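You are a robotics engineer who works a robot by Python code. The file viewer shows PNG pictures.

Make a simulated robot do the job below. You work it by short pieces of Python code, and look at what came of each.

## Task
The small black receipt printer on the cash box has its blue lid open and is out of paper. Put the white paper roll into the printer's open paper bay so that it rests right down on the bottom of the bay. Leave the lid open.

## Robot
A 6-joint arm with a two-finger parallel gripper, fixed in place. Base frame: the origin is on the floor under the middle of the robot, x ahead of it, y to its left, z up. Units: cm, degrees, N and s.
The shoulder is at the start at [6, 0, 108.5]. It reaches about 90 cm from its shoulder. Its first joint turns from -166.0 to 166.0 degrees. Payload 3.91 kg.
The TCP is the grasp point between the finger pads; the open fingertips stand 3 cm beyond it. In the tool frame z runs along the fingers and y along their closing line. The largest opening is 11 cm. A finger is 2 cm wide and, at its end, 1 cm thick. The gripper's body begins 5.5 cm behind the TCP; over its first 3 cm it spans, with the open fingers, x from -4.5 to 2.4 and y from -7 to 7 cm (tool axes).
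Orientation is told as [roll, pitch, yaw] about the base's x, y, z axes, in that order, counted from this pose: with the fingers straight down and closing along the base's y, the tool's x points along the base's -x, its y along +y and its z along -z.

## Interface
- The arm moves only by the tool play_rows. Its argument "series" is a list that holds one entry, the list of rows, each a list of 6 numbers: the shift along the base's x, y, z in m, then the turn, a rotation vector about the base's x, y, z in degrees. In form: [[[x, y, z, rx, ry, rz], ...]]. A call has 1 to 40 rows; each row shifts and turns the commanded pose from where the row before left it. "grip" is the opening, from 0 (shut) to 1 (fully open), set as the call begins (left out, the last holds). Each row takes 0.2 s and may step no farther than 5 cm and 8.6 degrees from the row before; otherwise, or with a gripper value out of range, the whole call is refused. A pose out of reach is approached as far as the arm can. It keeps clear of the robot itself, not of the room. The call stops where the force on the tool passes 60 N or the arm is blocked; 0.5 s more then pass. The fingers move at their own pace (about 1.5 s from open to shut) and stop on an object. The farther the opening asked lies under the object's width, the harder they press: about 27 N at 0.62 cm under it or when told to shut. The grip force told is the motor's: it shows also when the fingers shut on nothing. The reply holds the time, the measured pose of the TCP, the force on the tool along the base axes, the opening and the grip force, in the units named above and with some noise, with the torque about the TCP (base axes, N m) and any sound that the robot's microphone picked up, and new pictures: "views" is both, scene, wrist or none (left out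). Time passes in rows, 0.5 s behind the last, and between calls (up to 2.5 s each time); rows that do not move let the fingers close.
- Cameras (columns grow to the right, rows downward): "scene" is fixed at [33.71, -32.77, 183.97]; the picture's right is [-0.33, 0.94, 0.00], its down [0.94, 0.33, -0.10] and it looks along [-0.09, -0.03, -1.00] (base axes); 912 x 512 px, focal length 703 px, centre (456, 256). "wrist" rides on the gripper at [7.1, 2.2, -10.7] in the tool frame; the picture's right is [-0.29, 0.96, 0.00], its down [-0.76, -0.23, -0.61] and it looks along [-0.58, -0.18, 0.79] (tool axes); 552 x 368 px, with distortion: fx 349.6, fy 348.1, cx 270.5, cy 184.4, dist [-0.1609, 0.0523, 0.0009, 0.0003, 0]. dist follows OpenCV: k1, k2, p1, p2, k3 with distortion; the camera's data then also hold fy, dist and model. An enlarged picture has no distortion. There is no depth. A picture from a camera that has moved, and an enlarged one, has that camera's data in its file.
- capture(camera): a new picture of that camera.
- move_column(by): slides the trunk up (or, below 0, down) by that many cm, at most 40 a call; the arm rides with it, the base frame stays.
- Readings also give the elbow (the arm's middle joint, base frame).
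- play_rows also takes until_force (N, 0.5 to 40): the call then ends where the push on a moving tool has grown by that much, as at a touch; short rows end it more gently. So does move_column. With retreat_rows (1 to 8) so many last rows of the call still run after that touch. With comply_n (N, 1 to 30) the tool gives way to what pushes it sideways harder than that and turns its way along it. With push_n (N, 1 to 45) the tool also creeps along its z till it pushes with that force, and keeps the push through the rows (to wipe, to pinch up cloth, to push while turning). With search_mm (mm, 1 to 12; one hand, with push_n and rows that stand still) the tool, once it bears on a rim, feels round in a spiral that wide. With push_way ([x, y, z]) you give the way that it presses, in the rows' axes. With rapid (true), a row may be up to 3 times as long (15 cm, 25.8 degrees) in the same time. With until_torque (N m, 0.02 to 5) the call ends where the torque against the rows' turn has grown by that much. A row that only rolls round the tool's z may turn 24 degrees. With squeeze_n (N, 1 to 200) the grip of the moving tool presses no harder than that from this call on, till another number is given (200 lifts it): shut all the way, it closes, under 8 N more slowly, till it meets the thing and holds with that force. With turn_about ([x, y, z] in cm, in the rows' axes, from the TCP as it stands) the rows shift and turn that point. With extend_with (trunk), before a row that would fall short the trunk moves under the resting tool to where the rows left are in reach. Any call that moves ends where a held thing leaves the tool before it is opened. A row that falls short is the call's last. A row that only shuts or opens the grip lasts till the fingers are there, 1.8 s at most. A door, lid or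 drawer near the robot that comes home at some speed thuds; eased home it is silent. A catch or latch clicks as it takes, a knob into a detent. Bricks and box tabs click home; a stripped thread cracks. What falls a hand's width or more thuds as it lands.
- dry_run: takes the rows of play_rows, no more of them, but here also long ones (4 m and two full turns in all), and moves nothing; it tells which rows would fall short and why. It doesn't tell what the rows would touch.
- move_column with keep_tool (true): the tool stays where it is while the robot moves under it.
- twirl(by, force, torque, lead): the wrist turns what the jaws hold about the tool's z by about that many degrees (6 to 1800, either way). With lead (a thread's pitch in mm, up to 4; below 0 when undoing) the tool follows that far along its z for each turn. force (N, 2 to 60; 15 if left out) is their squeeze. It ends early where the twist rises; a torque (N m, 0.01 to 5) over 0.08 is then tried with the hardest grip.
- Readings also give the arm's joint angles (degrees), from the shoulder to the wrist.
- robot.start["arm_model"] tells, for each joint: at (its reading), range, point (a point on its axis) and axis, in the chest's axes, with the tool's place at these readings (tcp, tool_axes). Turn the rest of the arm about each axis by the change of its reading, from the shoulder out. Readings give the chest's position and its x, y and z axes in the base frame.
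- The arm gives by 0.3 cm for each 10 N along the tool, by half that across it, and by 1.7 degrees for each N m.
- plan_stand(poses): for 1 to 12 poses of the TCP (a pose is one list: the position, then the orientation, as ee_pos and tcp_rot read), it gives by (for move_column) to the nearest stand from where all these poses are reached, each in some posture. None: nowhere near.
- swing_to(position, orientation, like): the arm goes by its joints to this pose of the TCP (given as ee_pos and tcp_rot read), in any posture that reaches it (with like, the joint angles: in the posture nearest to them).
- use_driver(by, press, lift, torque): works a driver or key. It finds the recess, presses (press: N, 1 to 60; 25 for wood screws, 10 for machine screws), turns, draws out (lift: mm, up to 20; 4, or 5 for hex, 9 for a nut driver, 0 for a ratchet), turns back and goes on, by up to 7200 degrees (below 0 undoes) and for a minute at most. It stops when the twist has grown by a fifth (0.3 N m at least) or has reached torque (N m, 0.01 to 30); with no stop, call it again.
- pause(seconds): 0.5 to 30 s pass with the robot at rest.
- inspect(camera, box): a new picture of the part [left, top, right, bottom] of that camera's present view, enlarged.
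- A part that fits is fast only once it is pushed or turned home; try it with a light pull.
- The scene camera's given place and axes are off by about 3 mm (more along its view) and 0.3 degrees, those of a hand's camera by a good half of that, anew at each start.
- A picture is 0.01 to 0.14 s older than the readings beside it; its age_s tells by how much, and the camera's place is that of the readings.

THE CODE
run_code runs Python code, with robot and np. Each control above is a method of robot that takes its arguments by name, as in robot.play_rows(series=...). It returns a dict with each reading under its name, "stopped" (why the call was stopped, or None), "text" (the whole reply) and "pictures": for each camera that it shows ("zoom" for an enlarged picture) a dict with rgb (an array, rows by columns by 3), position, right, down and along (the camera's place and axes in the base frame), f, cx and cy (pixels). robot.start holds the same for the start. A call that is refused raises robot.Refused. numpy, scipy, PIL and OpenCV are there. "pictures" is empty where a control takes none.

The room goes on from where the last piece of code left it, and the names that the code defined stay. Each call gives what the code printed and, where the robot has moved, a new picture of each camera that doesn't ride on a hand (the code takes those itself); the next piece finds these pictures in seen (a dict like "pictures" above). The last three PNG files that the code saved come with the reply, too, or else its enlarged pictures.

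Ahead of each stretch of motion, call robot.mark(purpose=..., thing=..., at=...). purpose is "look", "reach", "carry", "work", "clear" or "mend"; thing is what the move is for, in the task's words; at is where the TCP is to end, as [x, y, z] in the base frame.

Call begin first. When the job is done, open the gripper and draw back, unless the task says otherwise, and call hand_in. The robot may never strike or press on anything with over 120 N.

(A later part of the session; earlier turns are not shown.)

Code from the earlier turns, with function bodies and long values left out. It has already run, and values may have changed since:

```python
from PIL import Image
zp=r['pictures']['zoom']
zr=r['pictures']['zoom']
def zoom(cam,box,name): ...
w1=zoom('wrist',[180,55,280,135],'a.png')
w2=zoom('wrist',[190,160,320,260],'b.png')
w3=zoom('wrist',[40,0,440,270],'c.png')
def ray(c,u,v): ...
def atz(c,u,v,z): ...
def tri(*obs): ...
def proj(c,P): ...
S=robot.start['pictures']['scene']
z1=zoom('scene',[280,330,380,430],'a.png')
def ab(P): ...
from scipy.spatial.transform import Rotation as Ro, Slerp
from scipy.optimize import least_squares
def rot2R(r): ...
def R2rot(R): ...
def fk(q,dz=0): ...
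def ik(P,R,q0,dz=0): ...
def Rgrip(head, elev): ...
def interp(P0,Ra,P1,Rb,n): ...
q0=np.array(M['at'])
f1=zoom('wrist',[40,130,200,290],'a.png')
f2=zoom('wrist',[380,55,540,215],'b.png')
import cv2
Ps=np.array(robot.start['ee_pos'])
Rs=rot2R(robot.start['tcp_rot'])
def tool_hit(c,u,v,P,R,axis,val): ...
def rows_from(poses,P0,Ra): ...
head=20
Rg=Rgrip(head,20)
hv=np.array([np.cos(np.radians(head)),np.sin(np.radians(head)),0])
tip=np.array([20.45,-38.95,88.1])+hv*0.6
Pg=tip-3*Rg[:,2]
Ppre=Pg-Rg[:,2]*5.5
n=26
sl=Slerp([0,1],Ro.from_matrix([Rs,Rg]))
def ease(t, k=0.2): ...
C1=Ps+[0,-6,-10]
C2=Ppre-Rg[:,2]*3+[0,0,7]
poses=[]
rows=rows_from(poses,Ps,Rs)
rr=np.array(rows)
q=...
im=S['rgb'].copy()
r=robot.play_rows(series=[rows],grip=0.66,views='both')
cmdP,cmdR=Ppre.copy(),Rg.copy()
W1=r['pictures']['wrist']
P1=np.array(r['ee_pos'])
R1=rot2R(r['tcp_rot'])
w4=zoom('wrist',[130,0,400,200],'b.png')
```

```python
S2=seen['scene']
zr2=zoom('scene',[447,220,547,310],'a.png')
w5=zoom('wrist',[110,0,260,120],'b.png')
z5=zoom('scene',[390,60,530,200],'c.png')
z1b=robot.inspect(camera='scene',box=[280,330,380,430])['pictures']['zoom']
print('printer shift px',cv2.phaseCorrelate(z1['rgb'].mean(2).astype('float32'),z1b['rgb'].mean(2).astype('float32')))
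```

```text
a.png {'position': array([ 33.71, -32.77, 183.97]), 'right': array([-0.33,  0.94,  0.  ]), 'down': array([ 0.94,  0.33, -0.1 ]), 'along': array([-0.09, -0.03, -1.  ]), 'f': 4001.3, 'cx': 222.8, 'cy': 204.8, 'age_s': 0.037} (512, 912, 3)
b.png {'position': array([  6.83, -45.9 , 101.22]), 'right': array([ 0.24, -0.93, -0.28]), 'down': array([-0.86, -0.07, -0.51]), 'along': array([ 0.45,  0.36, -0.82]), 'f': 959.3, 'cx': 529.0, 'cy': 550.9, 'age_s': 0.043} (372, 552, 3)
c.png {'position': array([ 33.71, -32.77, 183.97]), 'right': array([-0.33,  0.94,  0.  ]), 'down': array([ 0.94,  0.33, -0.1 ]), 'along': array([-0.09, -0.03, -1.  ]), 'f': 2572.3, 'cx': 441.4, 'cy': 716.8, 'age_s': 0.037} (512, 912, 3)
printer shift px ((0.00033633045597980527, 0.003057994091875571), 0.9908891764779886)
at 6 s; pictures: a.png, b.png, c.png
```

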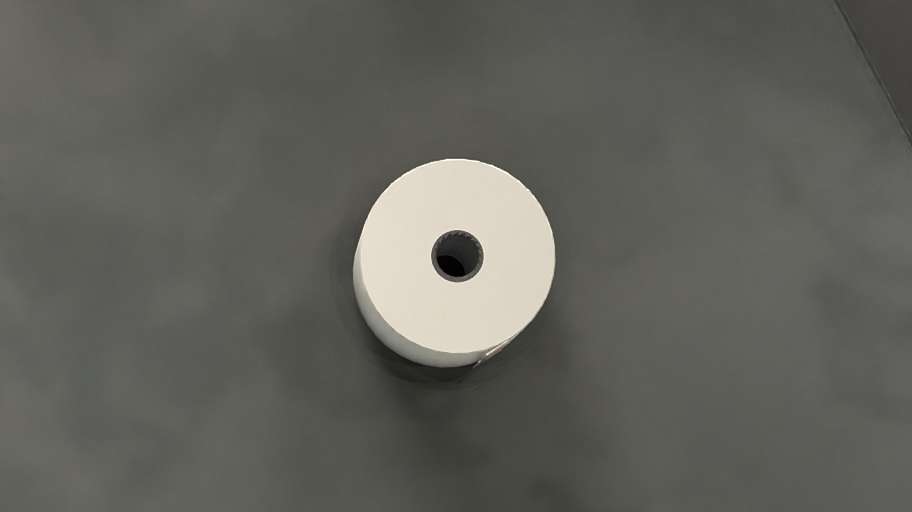

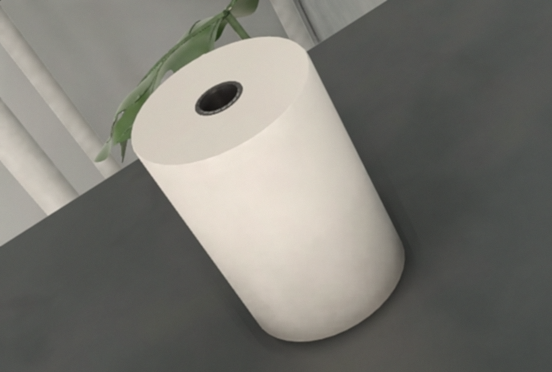

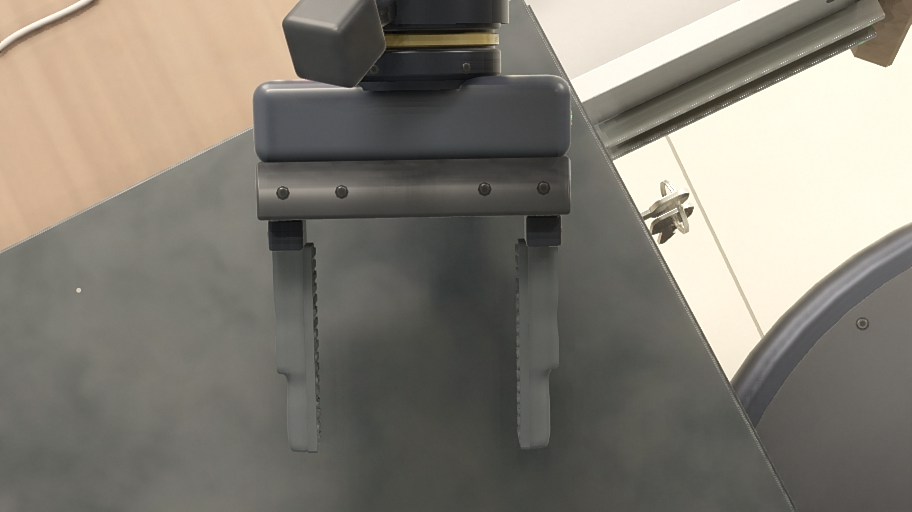

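```python
print('roll top',tri((zr2,457.3,256),(w5,219,98)))
for z in [90.2,90.5,90.8]: print(z,atz(zr2,457.3,256,z),atz(w5,219,98,z))
hw=7.28/2
for sy in [1,-1]:
    for x in [(1,sy*hw,3),(1,sy*(hw+1),3),(1,sy*hw,-4.5)]:
        X=P1+R1@np.array(x);print(x,X,proj(z5,X),proj(w4,X))
im=cv2.resize(z5['rgb'][200:480,230:600],None,fx=3,fy=3,interpolation=cv2.INTER_CUBIC)
for sy in [1,-1]:
    for xx in [1,-1]:
      for x in [(xx,sy*hw,3),(xx,sy*(hw+1),3),(xx,sy*hw,0),(xx,sy*hw,-4.5)]:
        u=(proj(z5,P1+R1@np.array(x))-[230,200])*3+1;cv2.circle(im,(int(u[0]),int(u[1])),2,(255,0,0) if xx>0 else (0,0,255),-1)
Image.fromarray(im).save('a.png')
im=cv2.resize(w4['rgb'],None,fx=2,fy=2,interpolation=cv2.INTER_CUBIC)
for sy in [1,-1]:
    for xx in [1,-1]:
      for x in [(xx,sy*hw,3),(xx,sy*(hw+1),3),(xx,sy*hw,0),(xx,sy*hw,-2)]:
        u=(proj(w4,P1+R1@np.array(x)))*2+.5;cv2.circle(im,(int(u[0]),int(u[1])),2,(255,0,0) if xx>0 else (0,0,255),-1)
Image.fromarray(im).save('b.png')
c,_=tri((zr2,457.3,256),(w5,219,98));c=atz(w5,219,98,c[2])
im=cv2.resize(w5['rgb'],None,fx=2,fy=2,interpolation=cv2.INTER_CUBIC)
for z in [c[2],c[2]-5.7]:
    for t in np.radians(np.arange(0,360,6)):
        u=proj(w5,[c[0]+2.28*np.cos(t),c[1]+2.28*np.sin(t),z])*2+.5;cv2.circle(im,(int(u[0]),int(u[1])),1,(255,0,0),-1)
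Image.fromarray(im).save('c.png')
```

```text
roll top (array([ 24.52, -30.18,  90.18]), [0.027284518867622693, 0.027284518867623175])
90.2 [ 24.5  -30.16  90.2 ] [ 24.49 -30.24  90.2 ]
90.5 [ 24.53 -30.17  90.5 ] [ 24.01 -30.67  90.5 ]
90.8 [ 24.56 -30.18  90.8 ] [ 23.53 -31.1   90.8 ]
(1, 3.64, 3) [ 17.6  -43.74  90.92] [305.38 448.7 ] [433.14 165.38]
(1, 4.640000000000001, 3) [ 17.94 -44.68  90.92] [278.14 449.12] [476.67 153.12]
(1, 3.64, -4.5) [ 10.98 -46.19  93.46] [299.47 241.41] [540.3 374.1]
(1, -3.64, 3) [ 15.07 -36.91  90.95] [503.68 445.61] [146.47 246.14]
(1, -4.640000000000001, 3) [ 14.73 -35.97  90.95] [530.92 445.18] [110.8  256.19]
(1, -3.64, -4.5) [  8.46 -39.36  93.49] [501.75 238.23] [ 57.31 477.48]
at 6 s; pictures: a.png, b.png, c.png
```

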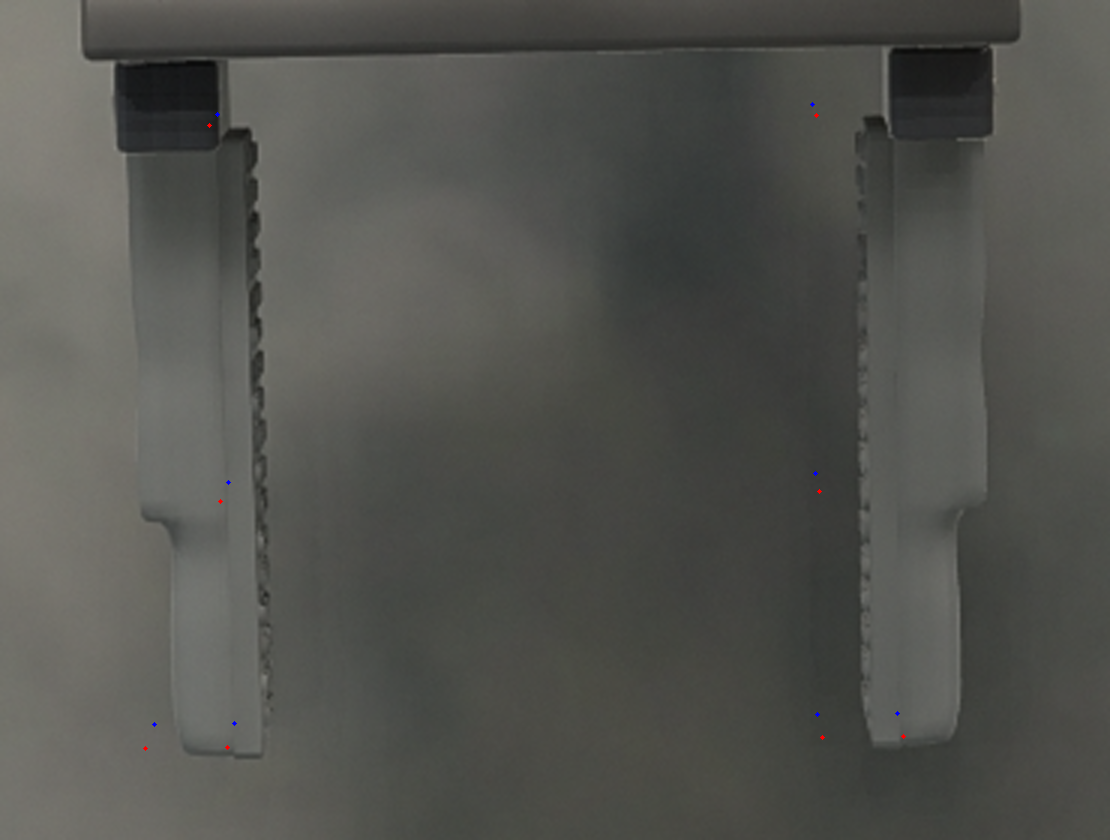

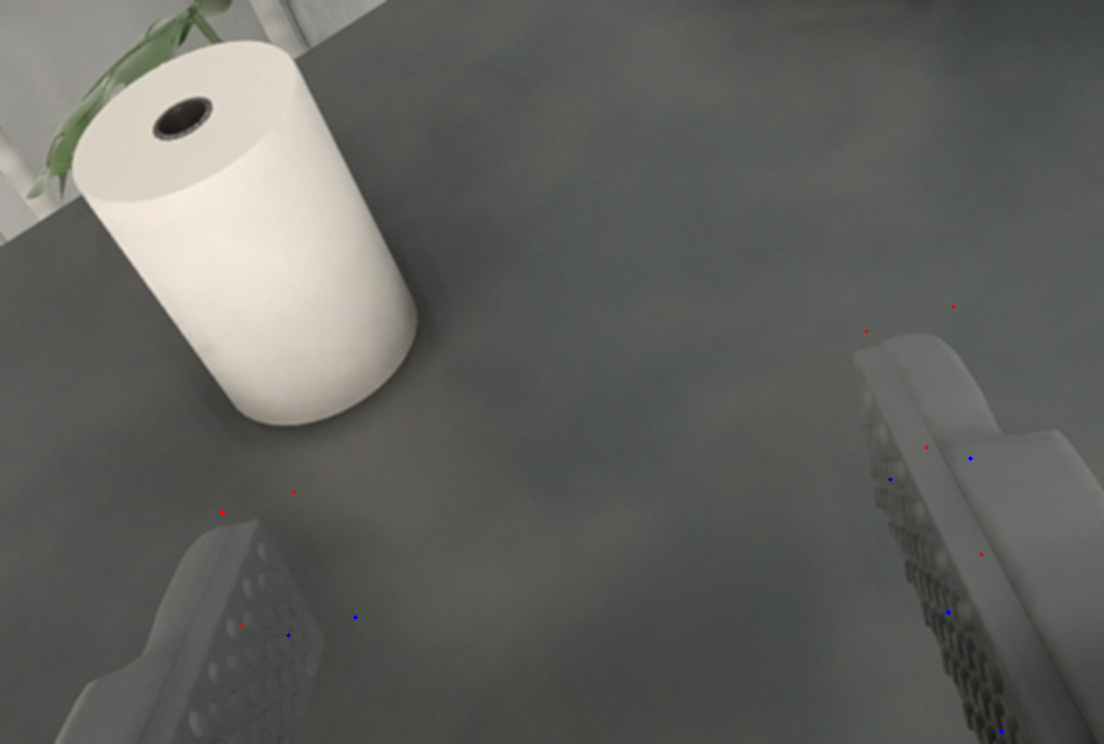

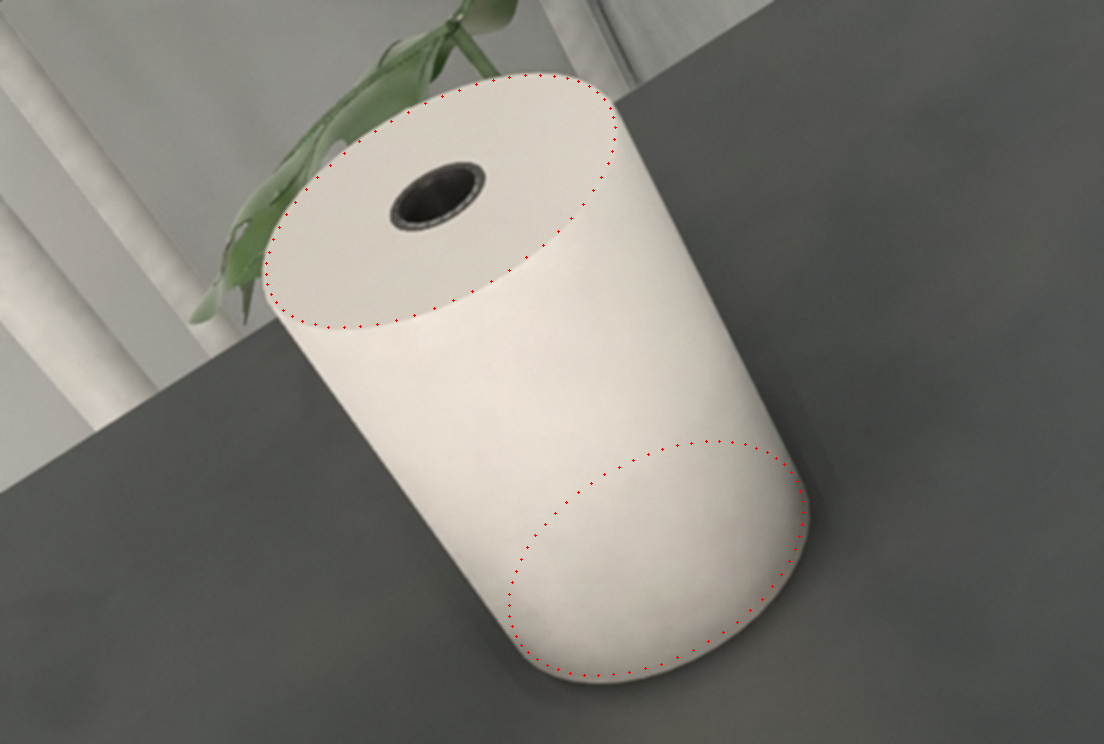

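```python
def corr(c,x):
    Rc=np.c_[c['right'],c['down'],c['along']];U,_,Vt=np.linalg.svd(Rc);Rc=U@Vt
    d=dict(c);d['position']=np.array(c['position'])+Rc@x[:3];Rn=Rc@Ro.from_rotvec(x[3:],degrees=True).as_matrix()
    d['right'],d['down'],d['along']=Rn.T;return d
def iswr(c): return c['position'][2]<170
# world points
OBS={'roll0':[(zr,440,208),(w1,250.5,220.5)],'roll1':[(zr2,457.3,256),(w5,219,98)],
'open':[(zp,541.5,167),(w2,236,237)],'print':[(zp,574.5,230),(w2,304,261)],
'speck':[(z5,78.5,290),(w3,102,113)],'lampb':[(S,321.5,274),(w3,202,259)]}
# fingertip corners: cam,u,v,P,R,sx,sy,halfwidth
FO=[(f1,345,44,Ps,Rs,1,-1,5.5),(f1,388,117,Ps,Rs,-1,-1,5.5),(f2,151,73,Ps,Rs,1,1,5.5),(f2,158,168,Ps,Rs,-1,1,5.5),
(w4,128.7,260,P1,R1,1,-1,3.64),(w4,162,322,P1,R1,-1,-1,3.64),(w4,426.5,177,P1,R1,1,1,3.64),
(z5,230+262/3,200+756/3,P1,R1,1,1,3.64),(z5,230+873/3,200+745/3,P1,R1,1,-1,3.64)]
def bundle(extra=None,verbose=True):
    names=list(OBS);X0=np.concatenate([tri(*OBS[n])[0] for n in names])
    def f(x):
        xs,xw,g=x[:6],x[6:12],x[12:15];X=dict(zip(names,x[15:].reshape(-1,3)))
        res=list(xs/[.25,.25,.5,.25,.25,.25])+list(xw/[.17,.17,.25,.2,.2,.2])+list(g/[.1,.08,.1])
        def e(c,u,v,Pw):
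            cc=corr(c,xw if iswr(c) else xs);dist=np.linalg.norm(Pw-cc['position'])
            sg=np.hypot(1.0,c['f']*(0.0015 if iswr(c) else 0.0002))
            return list((proj(cc,Pw)-[u,v])/sg)
        for n in names:
            for c,u,v in OBS[n]: res+=e(c,u,v,X[n])
        for c,u,v,P,R,sx,sy,h in FO: res+=e(c,u,v,P+R@np.array([sx*(1+g[0]),sy*(h+g[1]),3+g[2]]))
        res.append((X['roll0'][2]-X['roll1'][2])/.03);res.append((X['open'][2]-X['print'][2])/.03);res.append((X['roll0'][2]-5.7-X['speck'][2])/.1)
        if extra: res+=extra(X)
        return np.array(res)
    s=least_squares(f,np.r_[np.zeros(15),X0]);x=s.x
    X=dict(zip(names,x[15:].reshape(-1,3)))
    if verbose:
        print('scene',x[:6],'wrist',x[6:12],'g',x[12:15],'cost',s.cost);print(s.fun)
        for n in names: print(n,X[n])
    return x[:6],x[6:12],X
xs,xw,X=bundle()
def cc(c): return corr(c,xw if iswr(c) else xs)
# roll cylinder in the corrected wrist view
c=X['roll1']
im=cv2.resize(w5['rgb'],None,fx=2,fy=2,interpolation=cv2.INTER_CUBIC)
for z in [c[2],c[2]-5.7]:
    for t in np.radians(np.arange(0,360,6)):
        u=proj(cc(w5),[c[0]+2.28*np.cos(t),c[1]+2.28*np.sin(t),z])*2+.5;cv2.circle(im,(int(u[0]),int(u[1])),1,(255,0,0),-1)
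Image.fromarray(im).save('c.png')
```

```text
scene [-0.16 -0.06 -0.45  0.07 -0.19 -0.12] wrist [ 0.13 -0.08  0.06 -0.13 -0.06  0.19] g [-0.03  0.15 -0.09] cost 202.10982824929235
[-0.63 -0.25 -0.9   0.27 -0.75 -0.5   0.75 -0.5   0.25 -0.63 -0.28  0.93
 -0.27  1.84 -0.88  0.34  0.26 -1.02  0.08  1.56 -0.52  2.05 -0.88 -0.31
 -0.38  0.9   0.26 -0.5  -0.22  1.03 -0.36  0.21 -0.15 -0.24  0.81  0.1
  0.12 -0.17 -0.01 -4.7   6.21 -3.78  4.54 -4.09  5.63 -3.46  1.95  5.12
 -5.69  3.76 -6.64  6.88 -7.42 -1.86  0.08 -0.4   0.83 -0.11 -0.06  0.31]
roll0 [ 20.54 -39.17  90.25]
roll1 [ 24.46 -30.6   90.25]
open [ 40.79 -43.4   91.45]
print [ 42.99 -40.98  91.45]
speck [ 13.44 -55.72  84.52]
lampb [ 33.52 -53.2   86.64]
at 6 s; pictures: c.png
```

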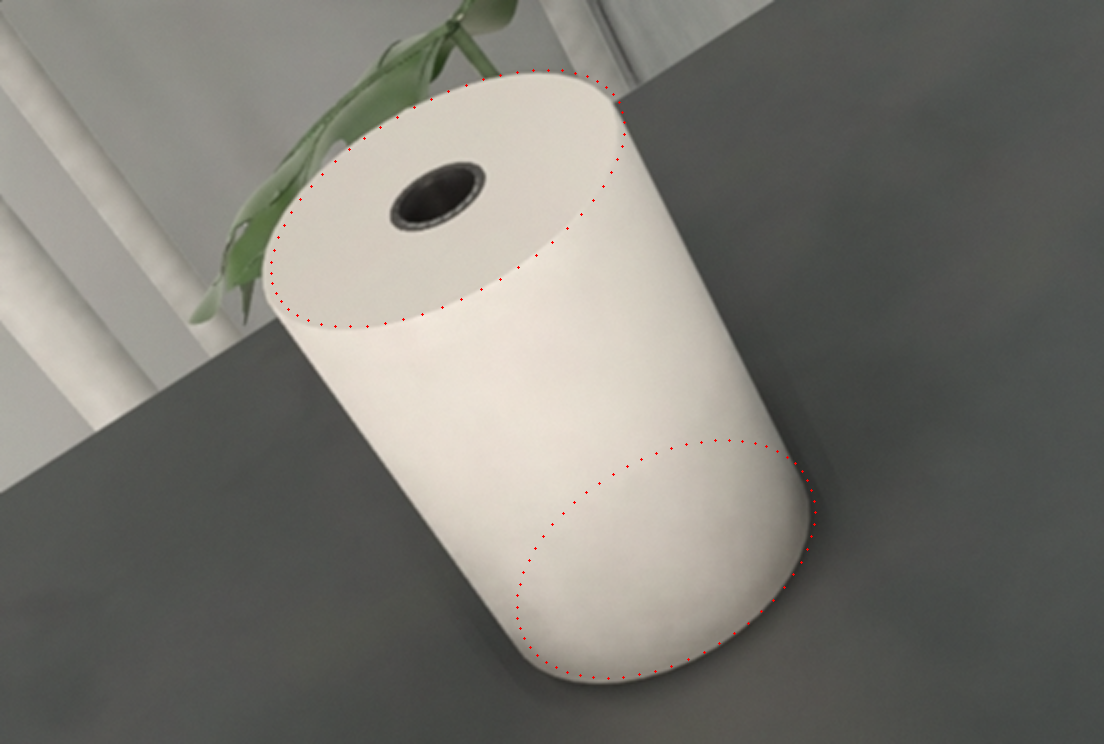

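```python
for c,P,R in [(f1,Ps,Rs),(w4,P1,R1)]:
    print(R.T@(c['position']-P),np.round(R.T@c['right'],4).tolist(),np.round(R.T@c['down'],4).tolist(),np.round(R.T@c['along'],4).tolist())
for c,u,v,P,R,sx,sy,h in FO[:7]: print(sx,sy,h,tool_hit(c,u,v,P,R,2,3.0),tool_hit(c,u,v,P,R,0,sx))
g1=zoom('wrist',[140,120,220,200],'a.png')
g2=zoom('wrist',[330,70,410,150],'b.png')
```

```text
[  7.24   2.31 -10.52] [-0.2895, 0.9571, 0.001] [-0.7594, -0.2291, -0.6088] [-0.5825, -0.177, 0.7933]
[  7.01   1.91 -10.69] [-0.2894, 0.9571, 0.0005] [-0.7597, -0.2294, -0.6084] [-0.5823, -0.1765, 0.7936]
1 -1 5.5 [ 1.07 -5.61  3.  ] [ 1.   -5.7   3.15]
-1 -1 5.5 [-0.92 -5.65  3.  ] [-1.   -5.72  3.12]
1 1 5.5 [1.08 5.69 3.  ] [1.   5.74 3.17]
-1 1 5.5 [-0.99  5.68  3.  ] [-1.    5.69  3.02]
1 -1 3.64 [ 0.76 -4.25  3.  ] [ 1.   -4.02  2.48]
-1 -1 3.64 [-1.29 -4.23  3.  ] [-1.   -4.02  2.52]
1 1 3.64 [0.76 3.45 3.  ] [1.   3.39 2.48]
a.png {'position': array([  6.83, -45.9 , 101.22]), 'right': array([ 0.24, -0.93, -0.28]), 'down': array([-0.86, -0.07, -0.51]), 'along': array([ 0.45,  0.36, -0.82]), 'f': 1576.0, 'cx': 692.9, 'cy': 300.2, 'age_s': 0.043} (372, 552, 3)
b.png {'position': array([  6.83, -45.9 , 101.22]), 'right': array([ 0.24, -0.93, -0.28]), 'down': array([-0.86, -0.07, -0.51]), 'along': array([ 0.45,  0.36, -0.82]), 'f': 1524.3, 'cx': -172.4, 'cy': 523.9, 'age_s': 0.043} (372, 552, 3)
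at 6 s; pictures: a.png, b.png
```

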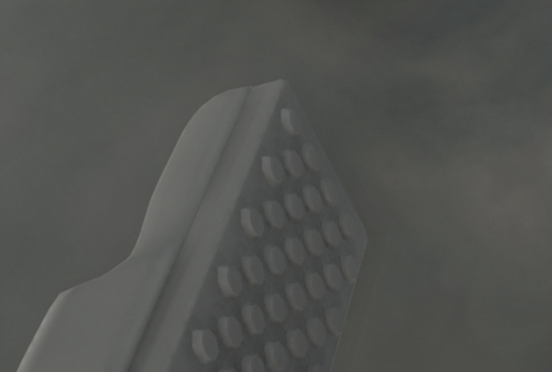

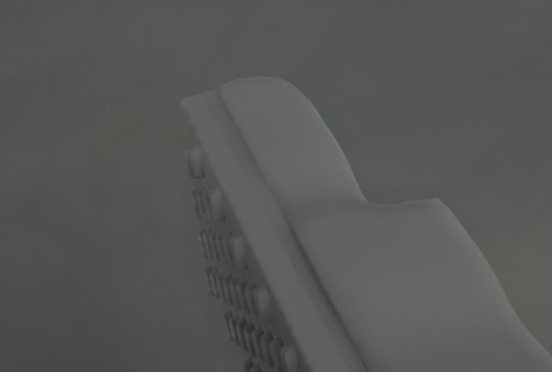

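```python
CT=np.array([7.1,2.2,-10.7]);RT=np.array([[-0.2895,0.9571,0.0007],[-0.7595,-0.2293,-0.6086],[-0.5824,-0.1768,0.7934]]).T
def tool_of(c):
    R=np.c_[c['right'],c['down'],c['along']]@RT.T;U,_,Vt=np.linalg.svd(R);R=U@Vt
    return c['position']-R@CT,R
Ps2,Rs2=tool_of(f1);P12,R12=tool_of(w4);print(Ps2,P12,cmdP)
rc=robot.capture(camera='wrist');print(rc['text'])
FO=[(f1,345,44,Ps2,Rs2,1,-1,5.5),(f1,388,117,Ps2,Rs2,-1,-1,5.5),(f2,151,73,Ps2,Rs2,1,1,5.5),(f2,158,168,Ps2,Rs2,-1,1,5.5),
(g1,283,79,P12,R12,1,-1,3.63),(g1,367,240,P12,R12,-1,-1,3.63),(g2,180,100,P12,R12,1,1,3.63),
(z5,230+262/3,200+756/3,P12,R12,1,1,3.63),(z5,230+873/3,200+745/3,P12,R12,1,-1,3.63)]
xs,xw,X=bundle()
c=X['roll1']
im=cv2.resize(w5['rgb'],None,fx=2,fy=2,interpolation=cv2.INTER_CUBIC)
for z in [c[2],c[2]-5.75]:
    for t in np.radians(np.arange(0,360,6)):
        u=proj(cc(w5),[c[0]+2.3*np.cos(t),c[1]+2.3*np.sin(t),z])*2+.5;cv2.circle(im,(int(u[0]),int(u[1])),1,(255,0,0),-1)
Image.fromarray(im).save('c.png')
```

```text
[ 11.77 -30.29 121.16] [ 13.25 -41.16  90.92] [ 13.51 -41.48  91.01]
taken
scene [-0.07 -0.06 -0.02  0.09 -0.12  0.09] wrist [-0.01 -0.14  0.14  0.02  0.21 -0.03] g [ 0.    0.11 -0.1 ] cost 5.052608310666209
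[-0.28 -0.23 -0.04  0.38 -0.49  0.36 -0.07 -0.8   0.56  0.1   1.06 -0.15
  0.04  1.43 -0.96 -0.07 -0.15  0.35  0.17 -0.01  0.01 -0.01  0.03 -0.03
 -0.13  0.2   0.21 -0.14  0.    0.22 -0.24 -0.11 -0.05  0.33 -0.17  0.25
  0.28 -0.4  -0.02 -1.   -0.28  0.37  0.35  0.01  0.15  0.13 -1.02  0.21
 -0.38  0.43  0.18 -0.4   0.68  0.07  0.03  0.17  0.2  -0.01 -0.04 -0.08]
roll0 [ 20.45 -38.98  90.3 ]
roll1 [ 24.41 -30.49  90.3 ]
open [ 40.6  -43.24  91.41]
print [ 42.79 -40.84  91.41]
speck [ 13.33 -55.41  84.61]
lampb [ 33.32 -52.93  86.75]
at 6 s; pictures: c.png
```

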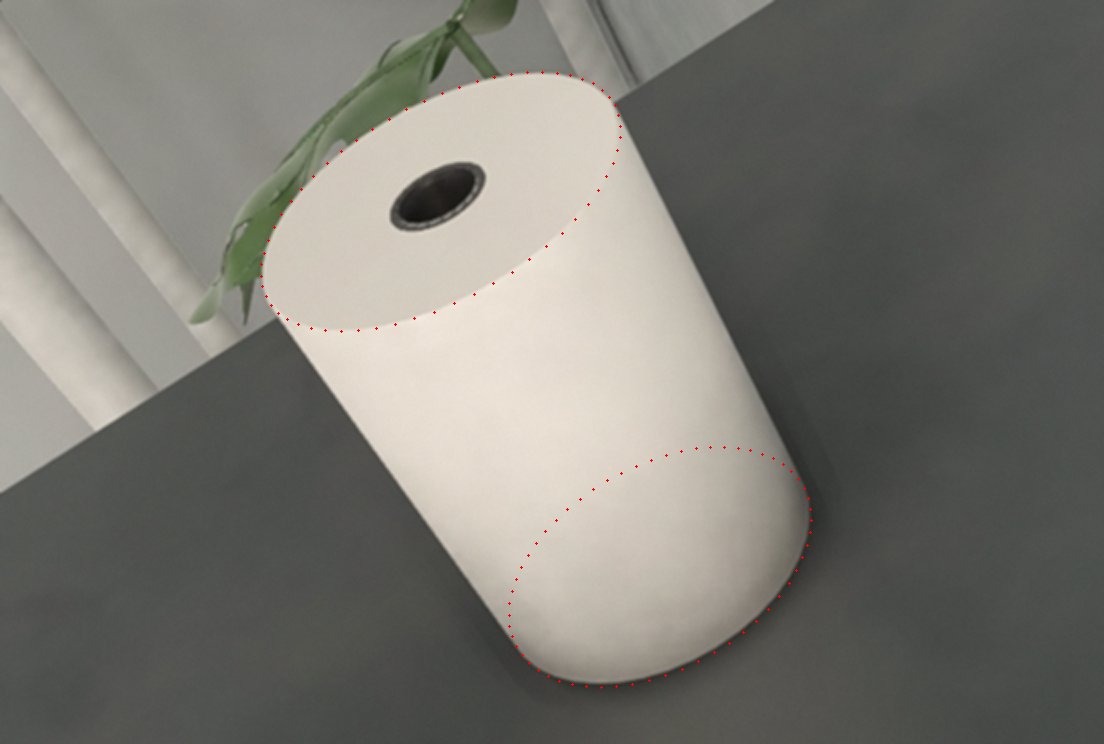

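```python
head=36;Rg=Rgrip(head,20)
hv=np.array([np.cos(np.radians(head)),np.sin(np.radians(head)),0])
rollc=np.array([24.41,-30.49,87.45])
tip=rollc+hv*0.45
Pg=tip-2.95*Rg[:,2]
def bez(P0,C1,C2,P3,Ra,Rb,n,k=.2,rs=(0,1)):
    sl=Slerp([0,1],Ro.from_matrix([Ra,Rb]));out=[]
    for t in np.linspace(0,1,n+1)[1:]:
        s=min(1,ease(t,k));P=(1-s)**3*P0+3*(1-s)**2*s*C1+3*(1-s)*s*s*C2+s**3*P3
        out.append((P,sl(np.clip((s-rs[0])/(rs[1]-rs[0]),0,1)).as_matrix()))
    return out
Pn,Rn=P12,R12
poses=bez(Pn,Pn+[1.5,3.2,-.5],Pg-Rg[:,2]*5.5,Pg,Rn,Rg,12,.3,(0,.75))
q=np.array(r['joint angles'])
for P,R in poses:
    q,e=ik(P,R,q);l=R.T@(rollc-P)
    print(P,q,'roll in tool',l,'low',round(min((P+R@np.array(x))[2] for x in [(-4.5,7,-5.5),(-4.5,-7,-5.5)]),1))
rows=rows_from(poses,Pn,Rn)
d=robot.dry_run(series=[rows]);print(d['text'])
chk=robot.inspect(camera='scene',box=[447,220,547,310])['pictures']['zoom']
sh=cv2.phaseCorrelate(zr2['rgb'].mean(2).astype('float32'),chk['rgb'].mean(2).astype('float32'));print(sh)
if 'every row' in d['text'] and np.hypot(*sh[0])<2 and np.abs(chk['rgb'].astype(float)-zr2['rgb']).mean()<4:
    robot.mark(purpose='reach',thing='white paper roll',at=[float(x) for x in Pg])
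    r=robot.play_rows(series=[rows],views='both');print(r['text'])
    W2=r['pictures']['wrist'];print(tool_of(W2)[0],Pg)
    w6=zoom('wrist',[130,30,430,230],'a.png')
    z6=zoom('scene',[420,200,560,300],'b.png')
```

```text
[ 13.32 -41.    90.9 ] [102.74  64.74   0.    79.13  51.81  91.84  29.67] roll in tool [ 1.51 -5.92 14.42] low 88.5
[ 13.57 -40.52  90.83] [102.35  64.64   0.    79.61  51.26  91.88  29.12] roll in tool [ 1.48 -5.32 14.11] low 88.4
[ 14.05 -39.74  90.72] [101.6   64.47   0.    80.45  50.43  91.88  28.23] roll in tool [ 1.38 -4.37 13.51] low 88.3
[ 14.83 -38.67  90.58] [100.37  64.22   0.    81.62  49.44  91.75  27.07] roll in tool [ 1.19 -3.2  12.52] low 88.2
[ 15.79 -37.55  90.41] [98.85 63.99  0.   82.84 48.59 91.47 25.94] roll in tool [ 0.93 -2.14 11.29] low 88.0
[ 16.88 -36.44  90.21] [97.09 63.83  0.   84.03 47.94 91.06 24.89] roll in tool [ 0.65 -1.27  9.88] low 87.8
[ 18.09 -35.34  89.95] [95.11 63.79  0.   85.12 47.47 90.52 23.91] roll in tool [ 0.36 -0.59  8.32] low 87.6
[ 19.39 -34.25  89.61] [92.93 63.89  0.   86.08 47.19 89.88 23.  ] roll in tool [ 0.12 -0.12  6.63] low 87.3
[ 20.71 -33.21  89.19] [91.24 63.85  0.   87.99 48.47 88.11 22.08] roll in tool [-0.06 -0.03  4.91] low 86.8
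[ 21.71 -32.46  88.81] [89.95 63.94  0.   89.36 49.64 86.7  21.37] roll in tool [-0.13 -0.01  3.6 ] low 86.5
[ 22.32 -32.01  88.55] [89.14 64.06  0.   90.12 50.4  85.85 20.92] roll in tool [-0.15 -0.    2.8 ] low 86.2
[ 22.53 -31.85  88.46] [88.86 64.12  0.   90.37 50.66 85.57 20.76] roll in tool [-0.15 -0.    2.53] low 86.1
every row is in reach
((0.008258431011086032, -0.0006169182643702698), 0.9678054697811603)
time_s: 9.0
ee_pos: [22.63, -31.99, 88.45]
tcp_rot: [0.3, 69.9, -143.7]
ft_force: [-0.2, -0.4, 0.0]
ft_torque: [0.01, -0.03, -0.01]
gripper_width: 7.28
finger_force: 0.0
joint angles: [88.9, 63.7, 0.0, 90.8, 50.7, 85.4, 20.4]
elbow: [6.55, -31.2, 127.28]
joints allow a turn about the tool's z of: [150.0, -190.0]
trunk travel left (down, up): [-52.5, 6.5]
chest position: [0.32, -0.4, 108.56]
chest axes: [[1.0, -0.0001, -0.0025], [0.0001, 1.0, 0.0033], [0.0025, -0.0033, 1.0]]
[ 22.52 -31.95  88.55] [ 22.53 -31.85  88.46]
a.png {'position': array([ 17.64, -38.19,  98.89]), 'right': array([ 0.48, -0.83, -0.27]), 'down': array([-0.81, -0.3 , -0.5 ]), 'along': array([ 0.34,  0.46, -0.82]), 'f': 604.2, 'cx': 257.6, 'cy': 288.3, 'age_s': 0.04} (372, 552, 3)
b.png {'position': array([ 33.71, -32.77, 183.97]), 'right': array([-0.33,  0.94,  0.  ]), 'down': array([ 0.94,  0.33, -0.1 ]), 'along': array([-0.09, -0.03, -1.  ]), 'f': 3601.2, 'cx': 281.9, 'cy': 286.7, 'age_s': 0.033} (512, 912, 3)
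at 9 s; pictures: scene, a.png, b.png
```

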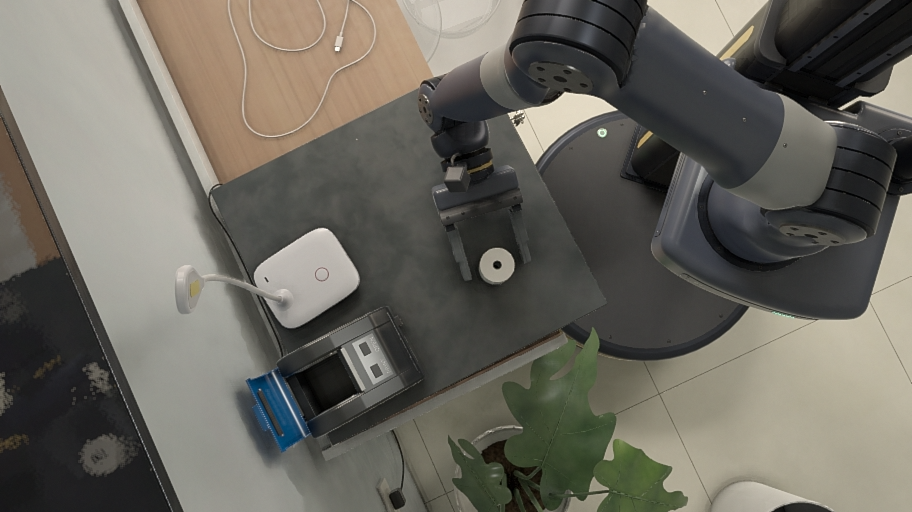

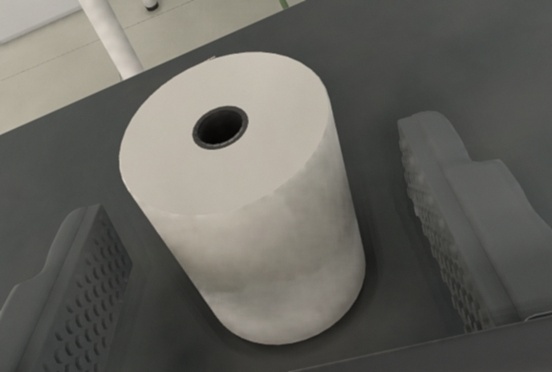

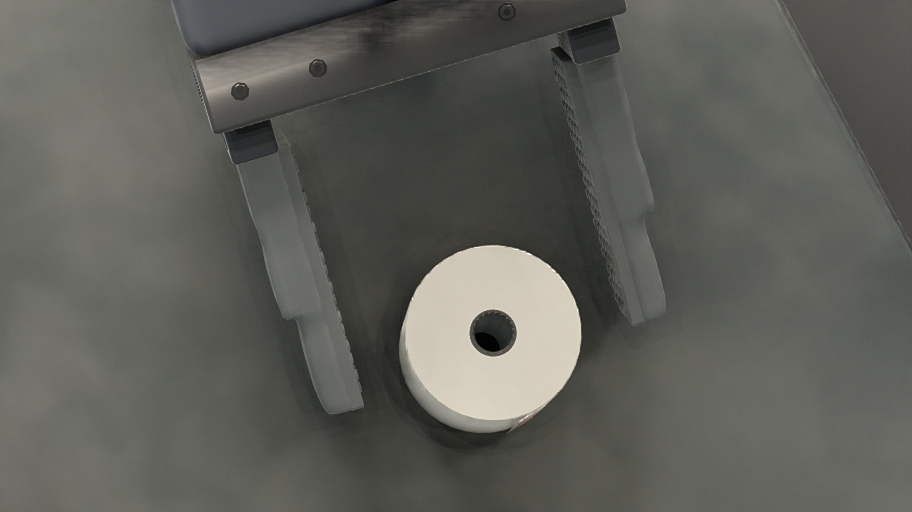

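```python
OBS['roll1']+=[(z6,493.3,333),(w6,220.5,127.5)]
P2,R2=tool_of(w6)
FO+=[(z6,363,407,P2,R2,1,1,3.63),(z6,633,325,P2,R2,1,-1,3.63)]
xs,xw,X=bundle(verbose=False);print(xs,xw,X['roll1'])
robot.mark(purpose='reach',thing='white paper roll',at=[float(x) for x in Pg])
r=robot.play_rows(series=[[[0,0,0,0,0,0]]],grip=0.0,squeeze_n=16,views='both');print(r['text'])
W3=r['pictures']['wrist'];P3,R3=tool_of(W3);print(P3)
w7=zoom('wrist',[130,30,430,230],'a.png')
z7=zoom('scene',[420,200,560,300],'b.png')
```

```text
[-0.05 -0.02  0.44  0.12 -0.16  0.25] [-0.   -0.16  0.2   0.02  0.17  0.03] [ 24.45 -30.55  90.34]
time_s: 10.6
ee_pos: [22.64, -32.0, 88.48]
tcp_rot: [0.4, 69.7, -143.7]
ft_force: [0.4, -0.1, 0.7]
mean force: [0.03, 0.03, 0.42]
ft_torque: [0.04, 0.01, -0.01]
gripper_width: 4.49
finger_force: 14.9
joint angles: [88.8, 63.6, 0.0, 90.9, 50.7, 85.2, 20.4]
elbow: [6.53, -31.02, 127.56]
joints allow a turn about the tool's z of: [150.0, -190.0]
trunk travel left (down, up): [-52.5, 6.5]
chest position: [0.32, -0.4, 108.57]
chest axes: [[1.0, -0.0001, -0.0024], [0.0001, 1.0, 0.0033], [0.0024, -0.0033, 1.0]]
[ 22.51 -31.93  88.43]
a.png {'position': array([ 17.64, -38.13,  98.8 ]), 'right': array([ 0.48, -0.83, -0.27]), 'down': array([-0.81, -0.31, -0.5 ]), 'along': array([ 0.34,  0.46, -0.82]), 'f': 604.2, 'cx': 257.6, 'cy': 288.3, 'age_s': 0.032} (372, 552, 3)
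b.png {'position': array([ 33.71, -32.77, 183.97]), 'right': array([-0.33,  0.94,  0.  ]), 'down': array([ 0.94,  0.33, -0.1 ]), 'along': array([-0.09, -0.03, -1.  ]), 'f': 3601.2, 'cx': 281.9, 'cy': 286.7, 'age_s': 0.026} (512, 912, 3)
at 11 s; pictures: scene, a.png, b.png
```

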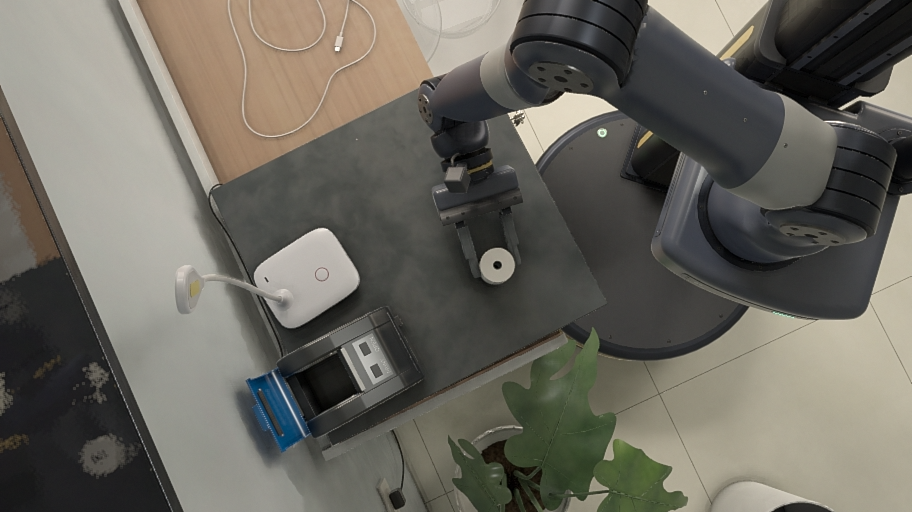

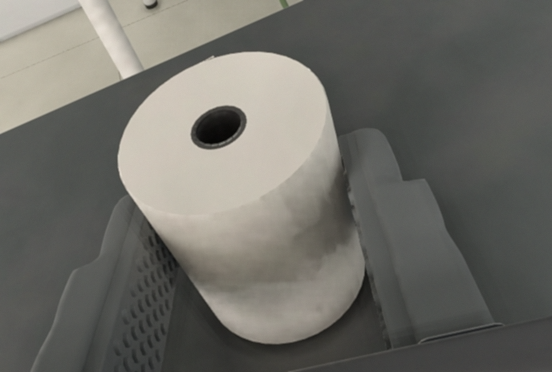

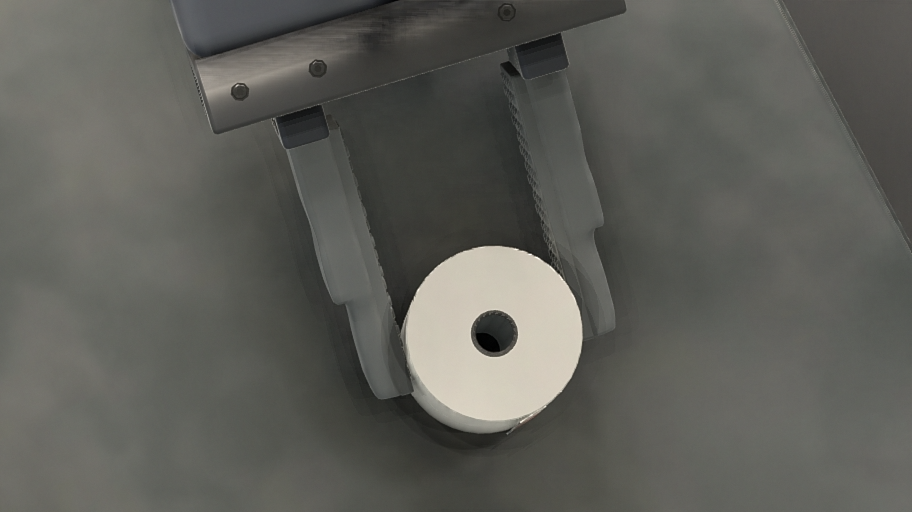

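```python
rc_w=np.array([24.47,-30.53,87.49])
rc_t=R3.T@(rc_w-P3);ra_t=R3.T@np.array([0,0,1.]);print(rc_t,ra_t)
th=np.radians(47);A=np.array([np.cos(th),np.sin(th),0]);B=np.array([np.sin(th),-np.cos(th),0]);Z=np.array([0,0,1.])
O=np.array([46.7,-46.2,0])
def W(a,b,z): return O+a*A+b*B+z*Z
for n,c,u,v,zs in [('front L',z1,493,110,[90.5,91.3]),('front R',z1,600,325,[90.5,91.3]),('cut L',z1,512,97,[92.1]),('cut R',z1,621,311,[92.1]),('backtop L',z1,275,225,[89,90.3,91.5]),('backtop R',z1,383,443,[89,90.3,91.5]),('floor L',z1,313,213,[85.5,87]),('floor R',z1,418,421,[85.5,87]),('lugL',z1,463,125,[91]),('lugR',z1,575,336,[91]),('platen L',zp,240,284,[96,98,100]),('platen R',zp,304,414,[96,98,100])]:
    print(n,[ab(atz(cc(c),u,v,z)) for z in zs])
def Rplace(psi,back=0):
    # roll axis along A (pitched back by 'back' deg), hand leaning to the printer's front by psi
    y=np.array([0,1.,0]);y=y-ra_t*(y@ra_t);y/=np.linalg.norm(y)
    T=np.c_[ra_t,y,np.cross(ra_t,y)];Wd=np.c_[A,B,np.cross(A,B)]
    return Ro.from_rotvec(A*psi,degrees=True).as_matrix()@Ro.from_rotvec(B*back,degrees=True).as_matrix()@Wd@T.T
print(Rplace(15)[:,2]@np.c_[A,B,Z],Rplace(0,20)[:,2]@np.c_[A,B,Z])
def wproj(P,R,Xs):
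    Rc=R@RT;pc=P+R@CT
    q=(np.array(Xs)-pc)@Rc
    return cv2.projectPoints(q.reshape(-1,1,3),np.zeros(3),np.zeros(3),np.array([[349.6,0,270.5],[0,348.1,184.4],[0,0,1]]),np.array([-0.1609,0.0523,0.0009,0.0003,0]))[0].reshape(-1,2)
tiles=[]
for (a,b,z,psi,back) in [(0,0,97,15,0),(0,-4,98,15,10),(0,-7,99,15,15),(0,-7,98,10,10),(0,-10,99,12,20),(0,-6,97.5,15,0)]:
    R=Rplace(psi,back);P=W(a,b,z)-R@rc_t
    im=W3['rgb'].copy()
    cv2.polylines(im,[wproj(P,R,[W(-3.1,-3.2,91.3),W(3.1,-3.2,91.3),W(3.1,3.2,90.3),W(-3.1,3.2,90.3)]).astype(np.int32)],True,(255,0,0),1)
    cv2.polylines(im,[wproj(P,R,[W(-3.1,-3.2,85.5),W(3.1,-3.2,85.5),W(3.1,3.2,85.5),W(-3.1,3.2,85.5)]).astype(np.int32)],True,(0,255,0),1)
    cv2.polylines(im,[wproj(P,R,[W(-3.1,6,98),W(3.1,6,98)]).astype(np.int32)],True,(0,0,255),2)
    cv2.putText(im,str((a,b,z,psi,back)),(10,350),0,.6,(255,255,0),2);tiles.append(im)
Image.fromarray(np.vstack([np.hstack(tiles[:2]),np.hstack(tiles[2:4]),np.hstack(tiles[4:])])).save('a.png')
```

```text
[-0.04  0.02  2.59] [ 0.94  0.   -0.35]
front L [array([-3.5 , -2.99, 90.5 ]), array([-3.46, -3.13, 91.3 ])]
front R [array([ 2.62, -2.95, 90.5 ]), array([ 2.61, -3.08, 91.3 ])]
cut L [array([-3.49, -3.83, 92.1 ])]
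cut R [array([ 2.53, -3.84, 92.1 ])]
backtop L [array([-3.57,  3.61, 89.  ]), array([-3.51,  3.3 , 90.3 ]), array([-3.45,  3.02, 91.5 ])]
backtop R [array([ 2.71,  3.63, 89.  ]), array([ 2.68,  3.32, 90.3 ]), array([ 2.66,  3.04, 91.5 ])]
floor L [array([-3.54,  3.38, 85.5 ]), array([-3.48,  3.05, 87.  ])]
floor R [array([ 2.7 ,  3.36, 85.5 ]), array([ 2.67,  3.02, 87.  ])]
lugL [array([-3.49, -2.23, 91.  ])]
lugR [array([ 2.56, -2.35, 91.  ])]
platen L [array([-3.56,  6.69, 96.  ]), array([-3.46,  6.11, 98.  ]), array([ -3.35,   5.53, 100.  ])]
platen R [array([ 2.66,  6.7 , 96.  ]), array([ 2.62,  6.12, 98.  ]), array([  2.58,   5.54, 100.  ])]
[-0.35 -0.24 -0.91] [-0.  0. -1.]
at 11 s; pictures: a.png
```

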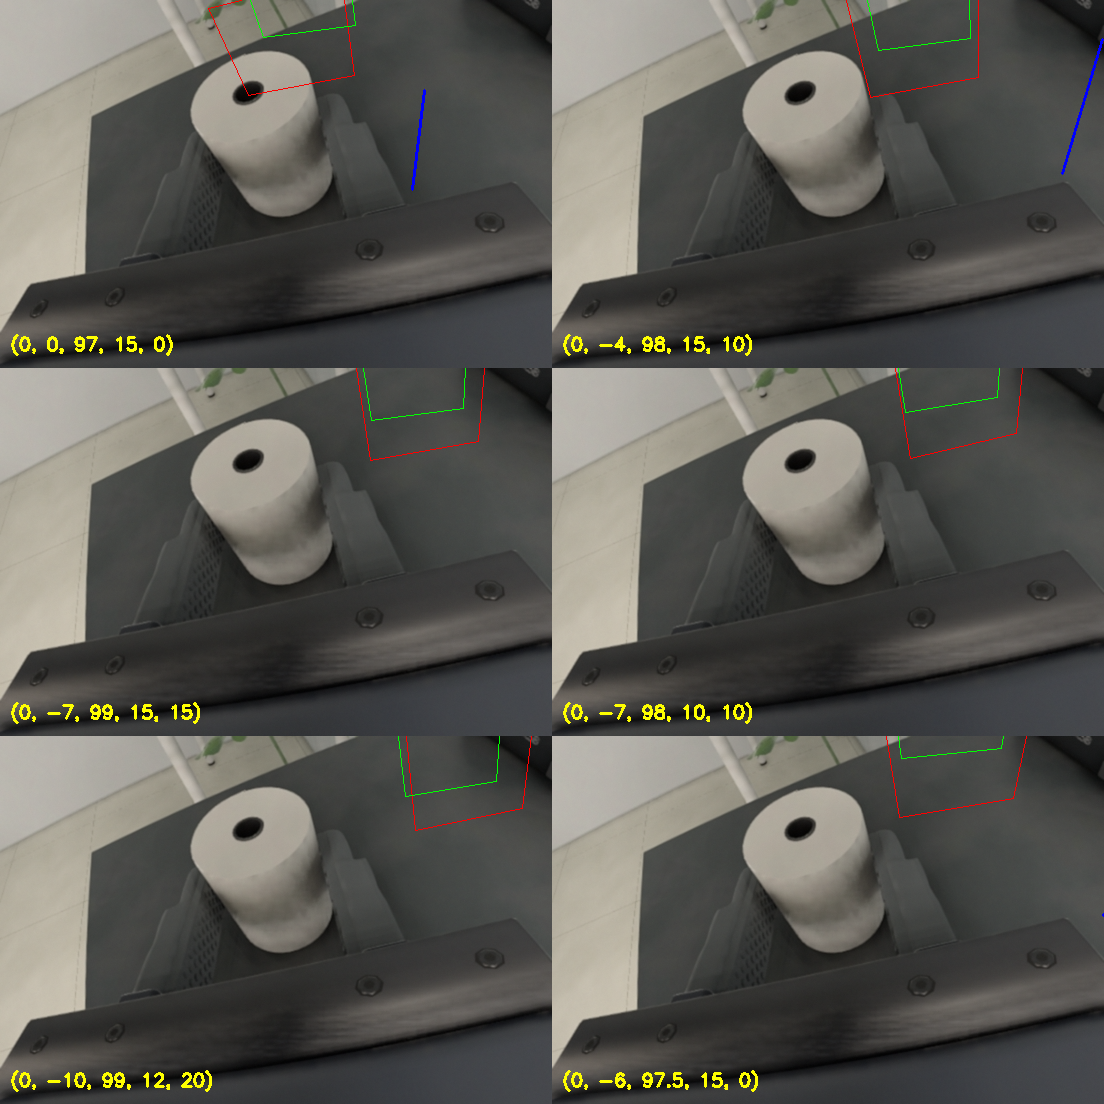

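```python
O=W(-0.42,0.1,0)
def Rplace(psi,back=0):
    y=np.array([0,1.,0]);y=y-ra_t*(y@ra_t);y/=np.linalg.norm(y)
    T=np.c_[ra_t,y,np.cross(ra_t,y)];Wd=np.c_[A,B,np.cross(A,B)]
    return Ro.from_rotvec(-A*psi,degrees=True).as_matrix()@Ro.from_rotvec(B*back,degrees=True).as_matrix()@Wd@T.T
print(O,Rplace(15)[:,2]@np.c_[A,B,Z])
tiles=[]
for (a,b,z,psi,back) in [(0,0,97,15,0),(0,-4,98,15,10),(0,-7,99,15,15),(-1,-6,98,12,15),(-1,-9,98.5,12,20),(0,-6,97,15,0)]:
    R=Rplace(psi,back);P=W(a,b,z)-R@rc_t
    im=W3['rgb'].copy()
    cv2.polylines(im,[wproj(P,R,[W(-3.1,-3.2,91.3),W(3.1,-3.2,91.3),W(3.1,3.2,90.3),W(-3.1,3.2,90.3)]).astype(np.int32)],True,(255,0,0),1)
    cv2.polylines(im,[wproj(P,R,[W(-3.1,-3.2,85.5),W(3.1,-3.2,85.5),W(3.1,3.2,85.5),W(-3.1,3.2,85.5)]).astype(np.int32)],True,(0,255,0),1)
    cv2.polylines(im,[wproj(P,R,[W(-3.1,6,98),W(3.1,6,98)]).astype(np.int32)],True,(0,0,255),2)
    cv2.putText(im,str((a,b,z,psi,back)),(10,350),0,.6,(255,255,0),2);tiles.append(im)
    print(ik(P,R,r['joint angles'])[0])
Image.fromarray(np.vstack([np.hstack(tiles[:2]),np.hstack(tiles[2:4]),np.hstack(tiles[4:])])).save('a.png')
```

```text
[ 46.49 -46.58   0.  ] [-0.35  0.24 -0.91]
[ 41.44  50.31   0.    63.21 -25.58  54.8  106.83]
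[ 45.63  42.78   0.    73.03 -12.65  49.38  95.54]
[48.15 37.81  0.   79.15 -5.28 47.7  88.38]
[49.05 41.42  0.   74.34 -5.05 51.81 87.  ]
[51.82 37.27  0.   80.3   2.05 50.49 79.88]
[ 41.25  42.22   0.    78.16 -28.05  48.76 110.96]
at 11 s; pictures: a.png
```

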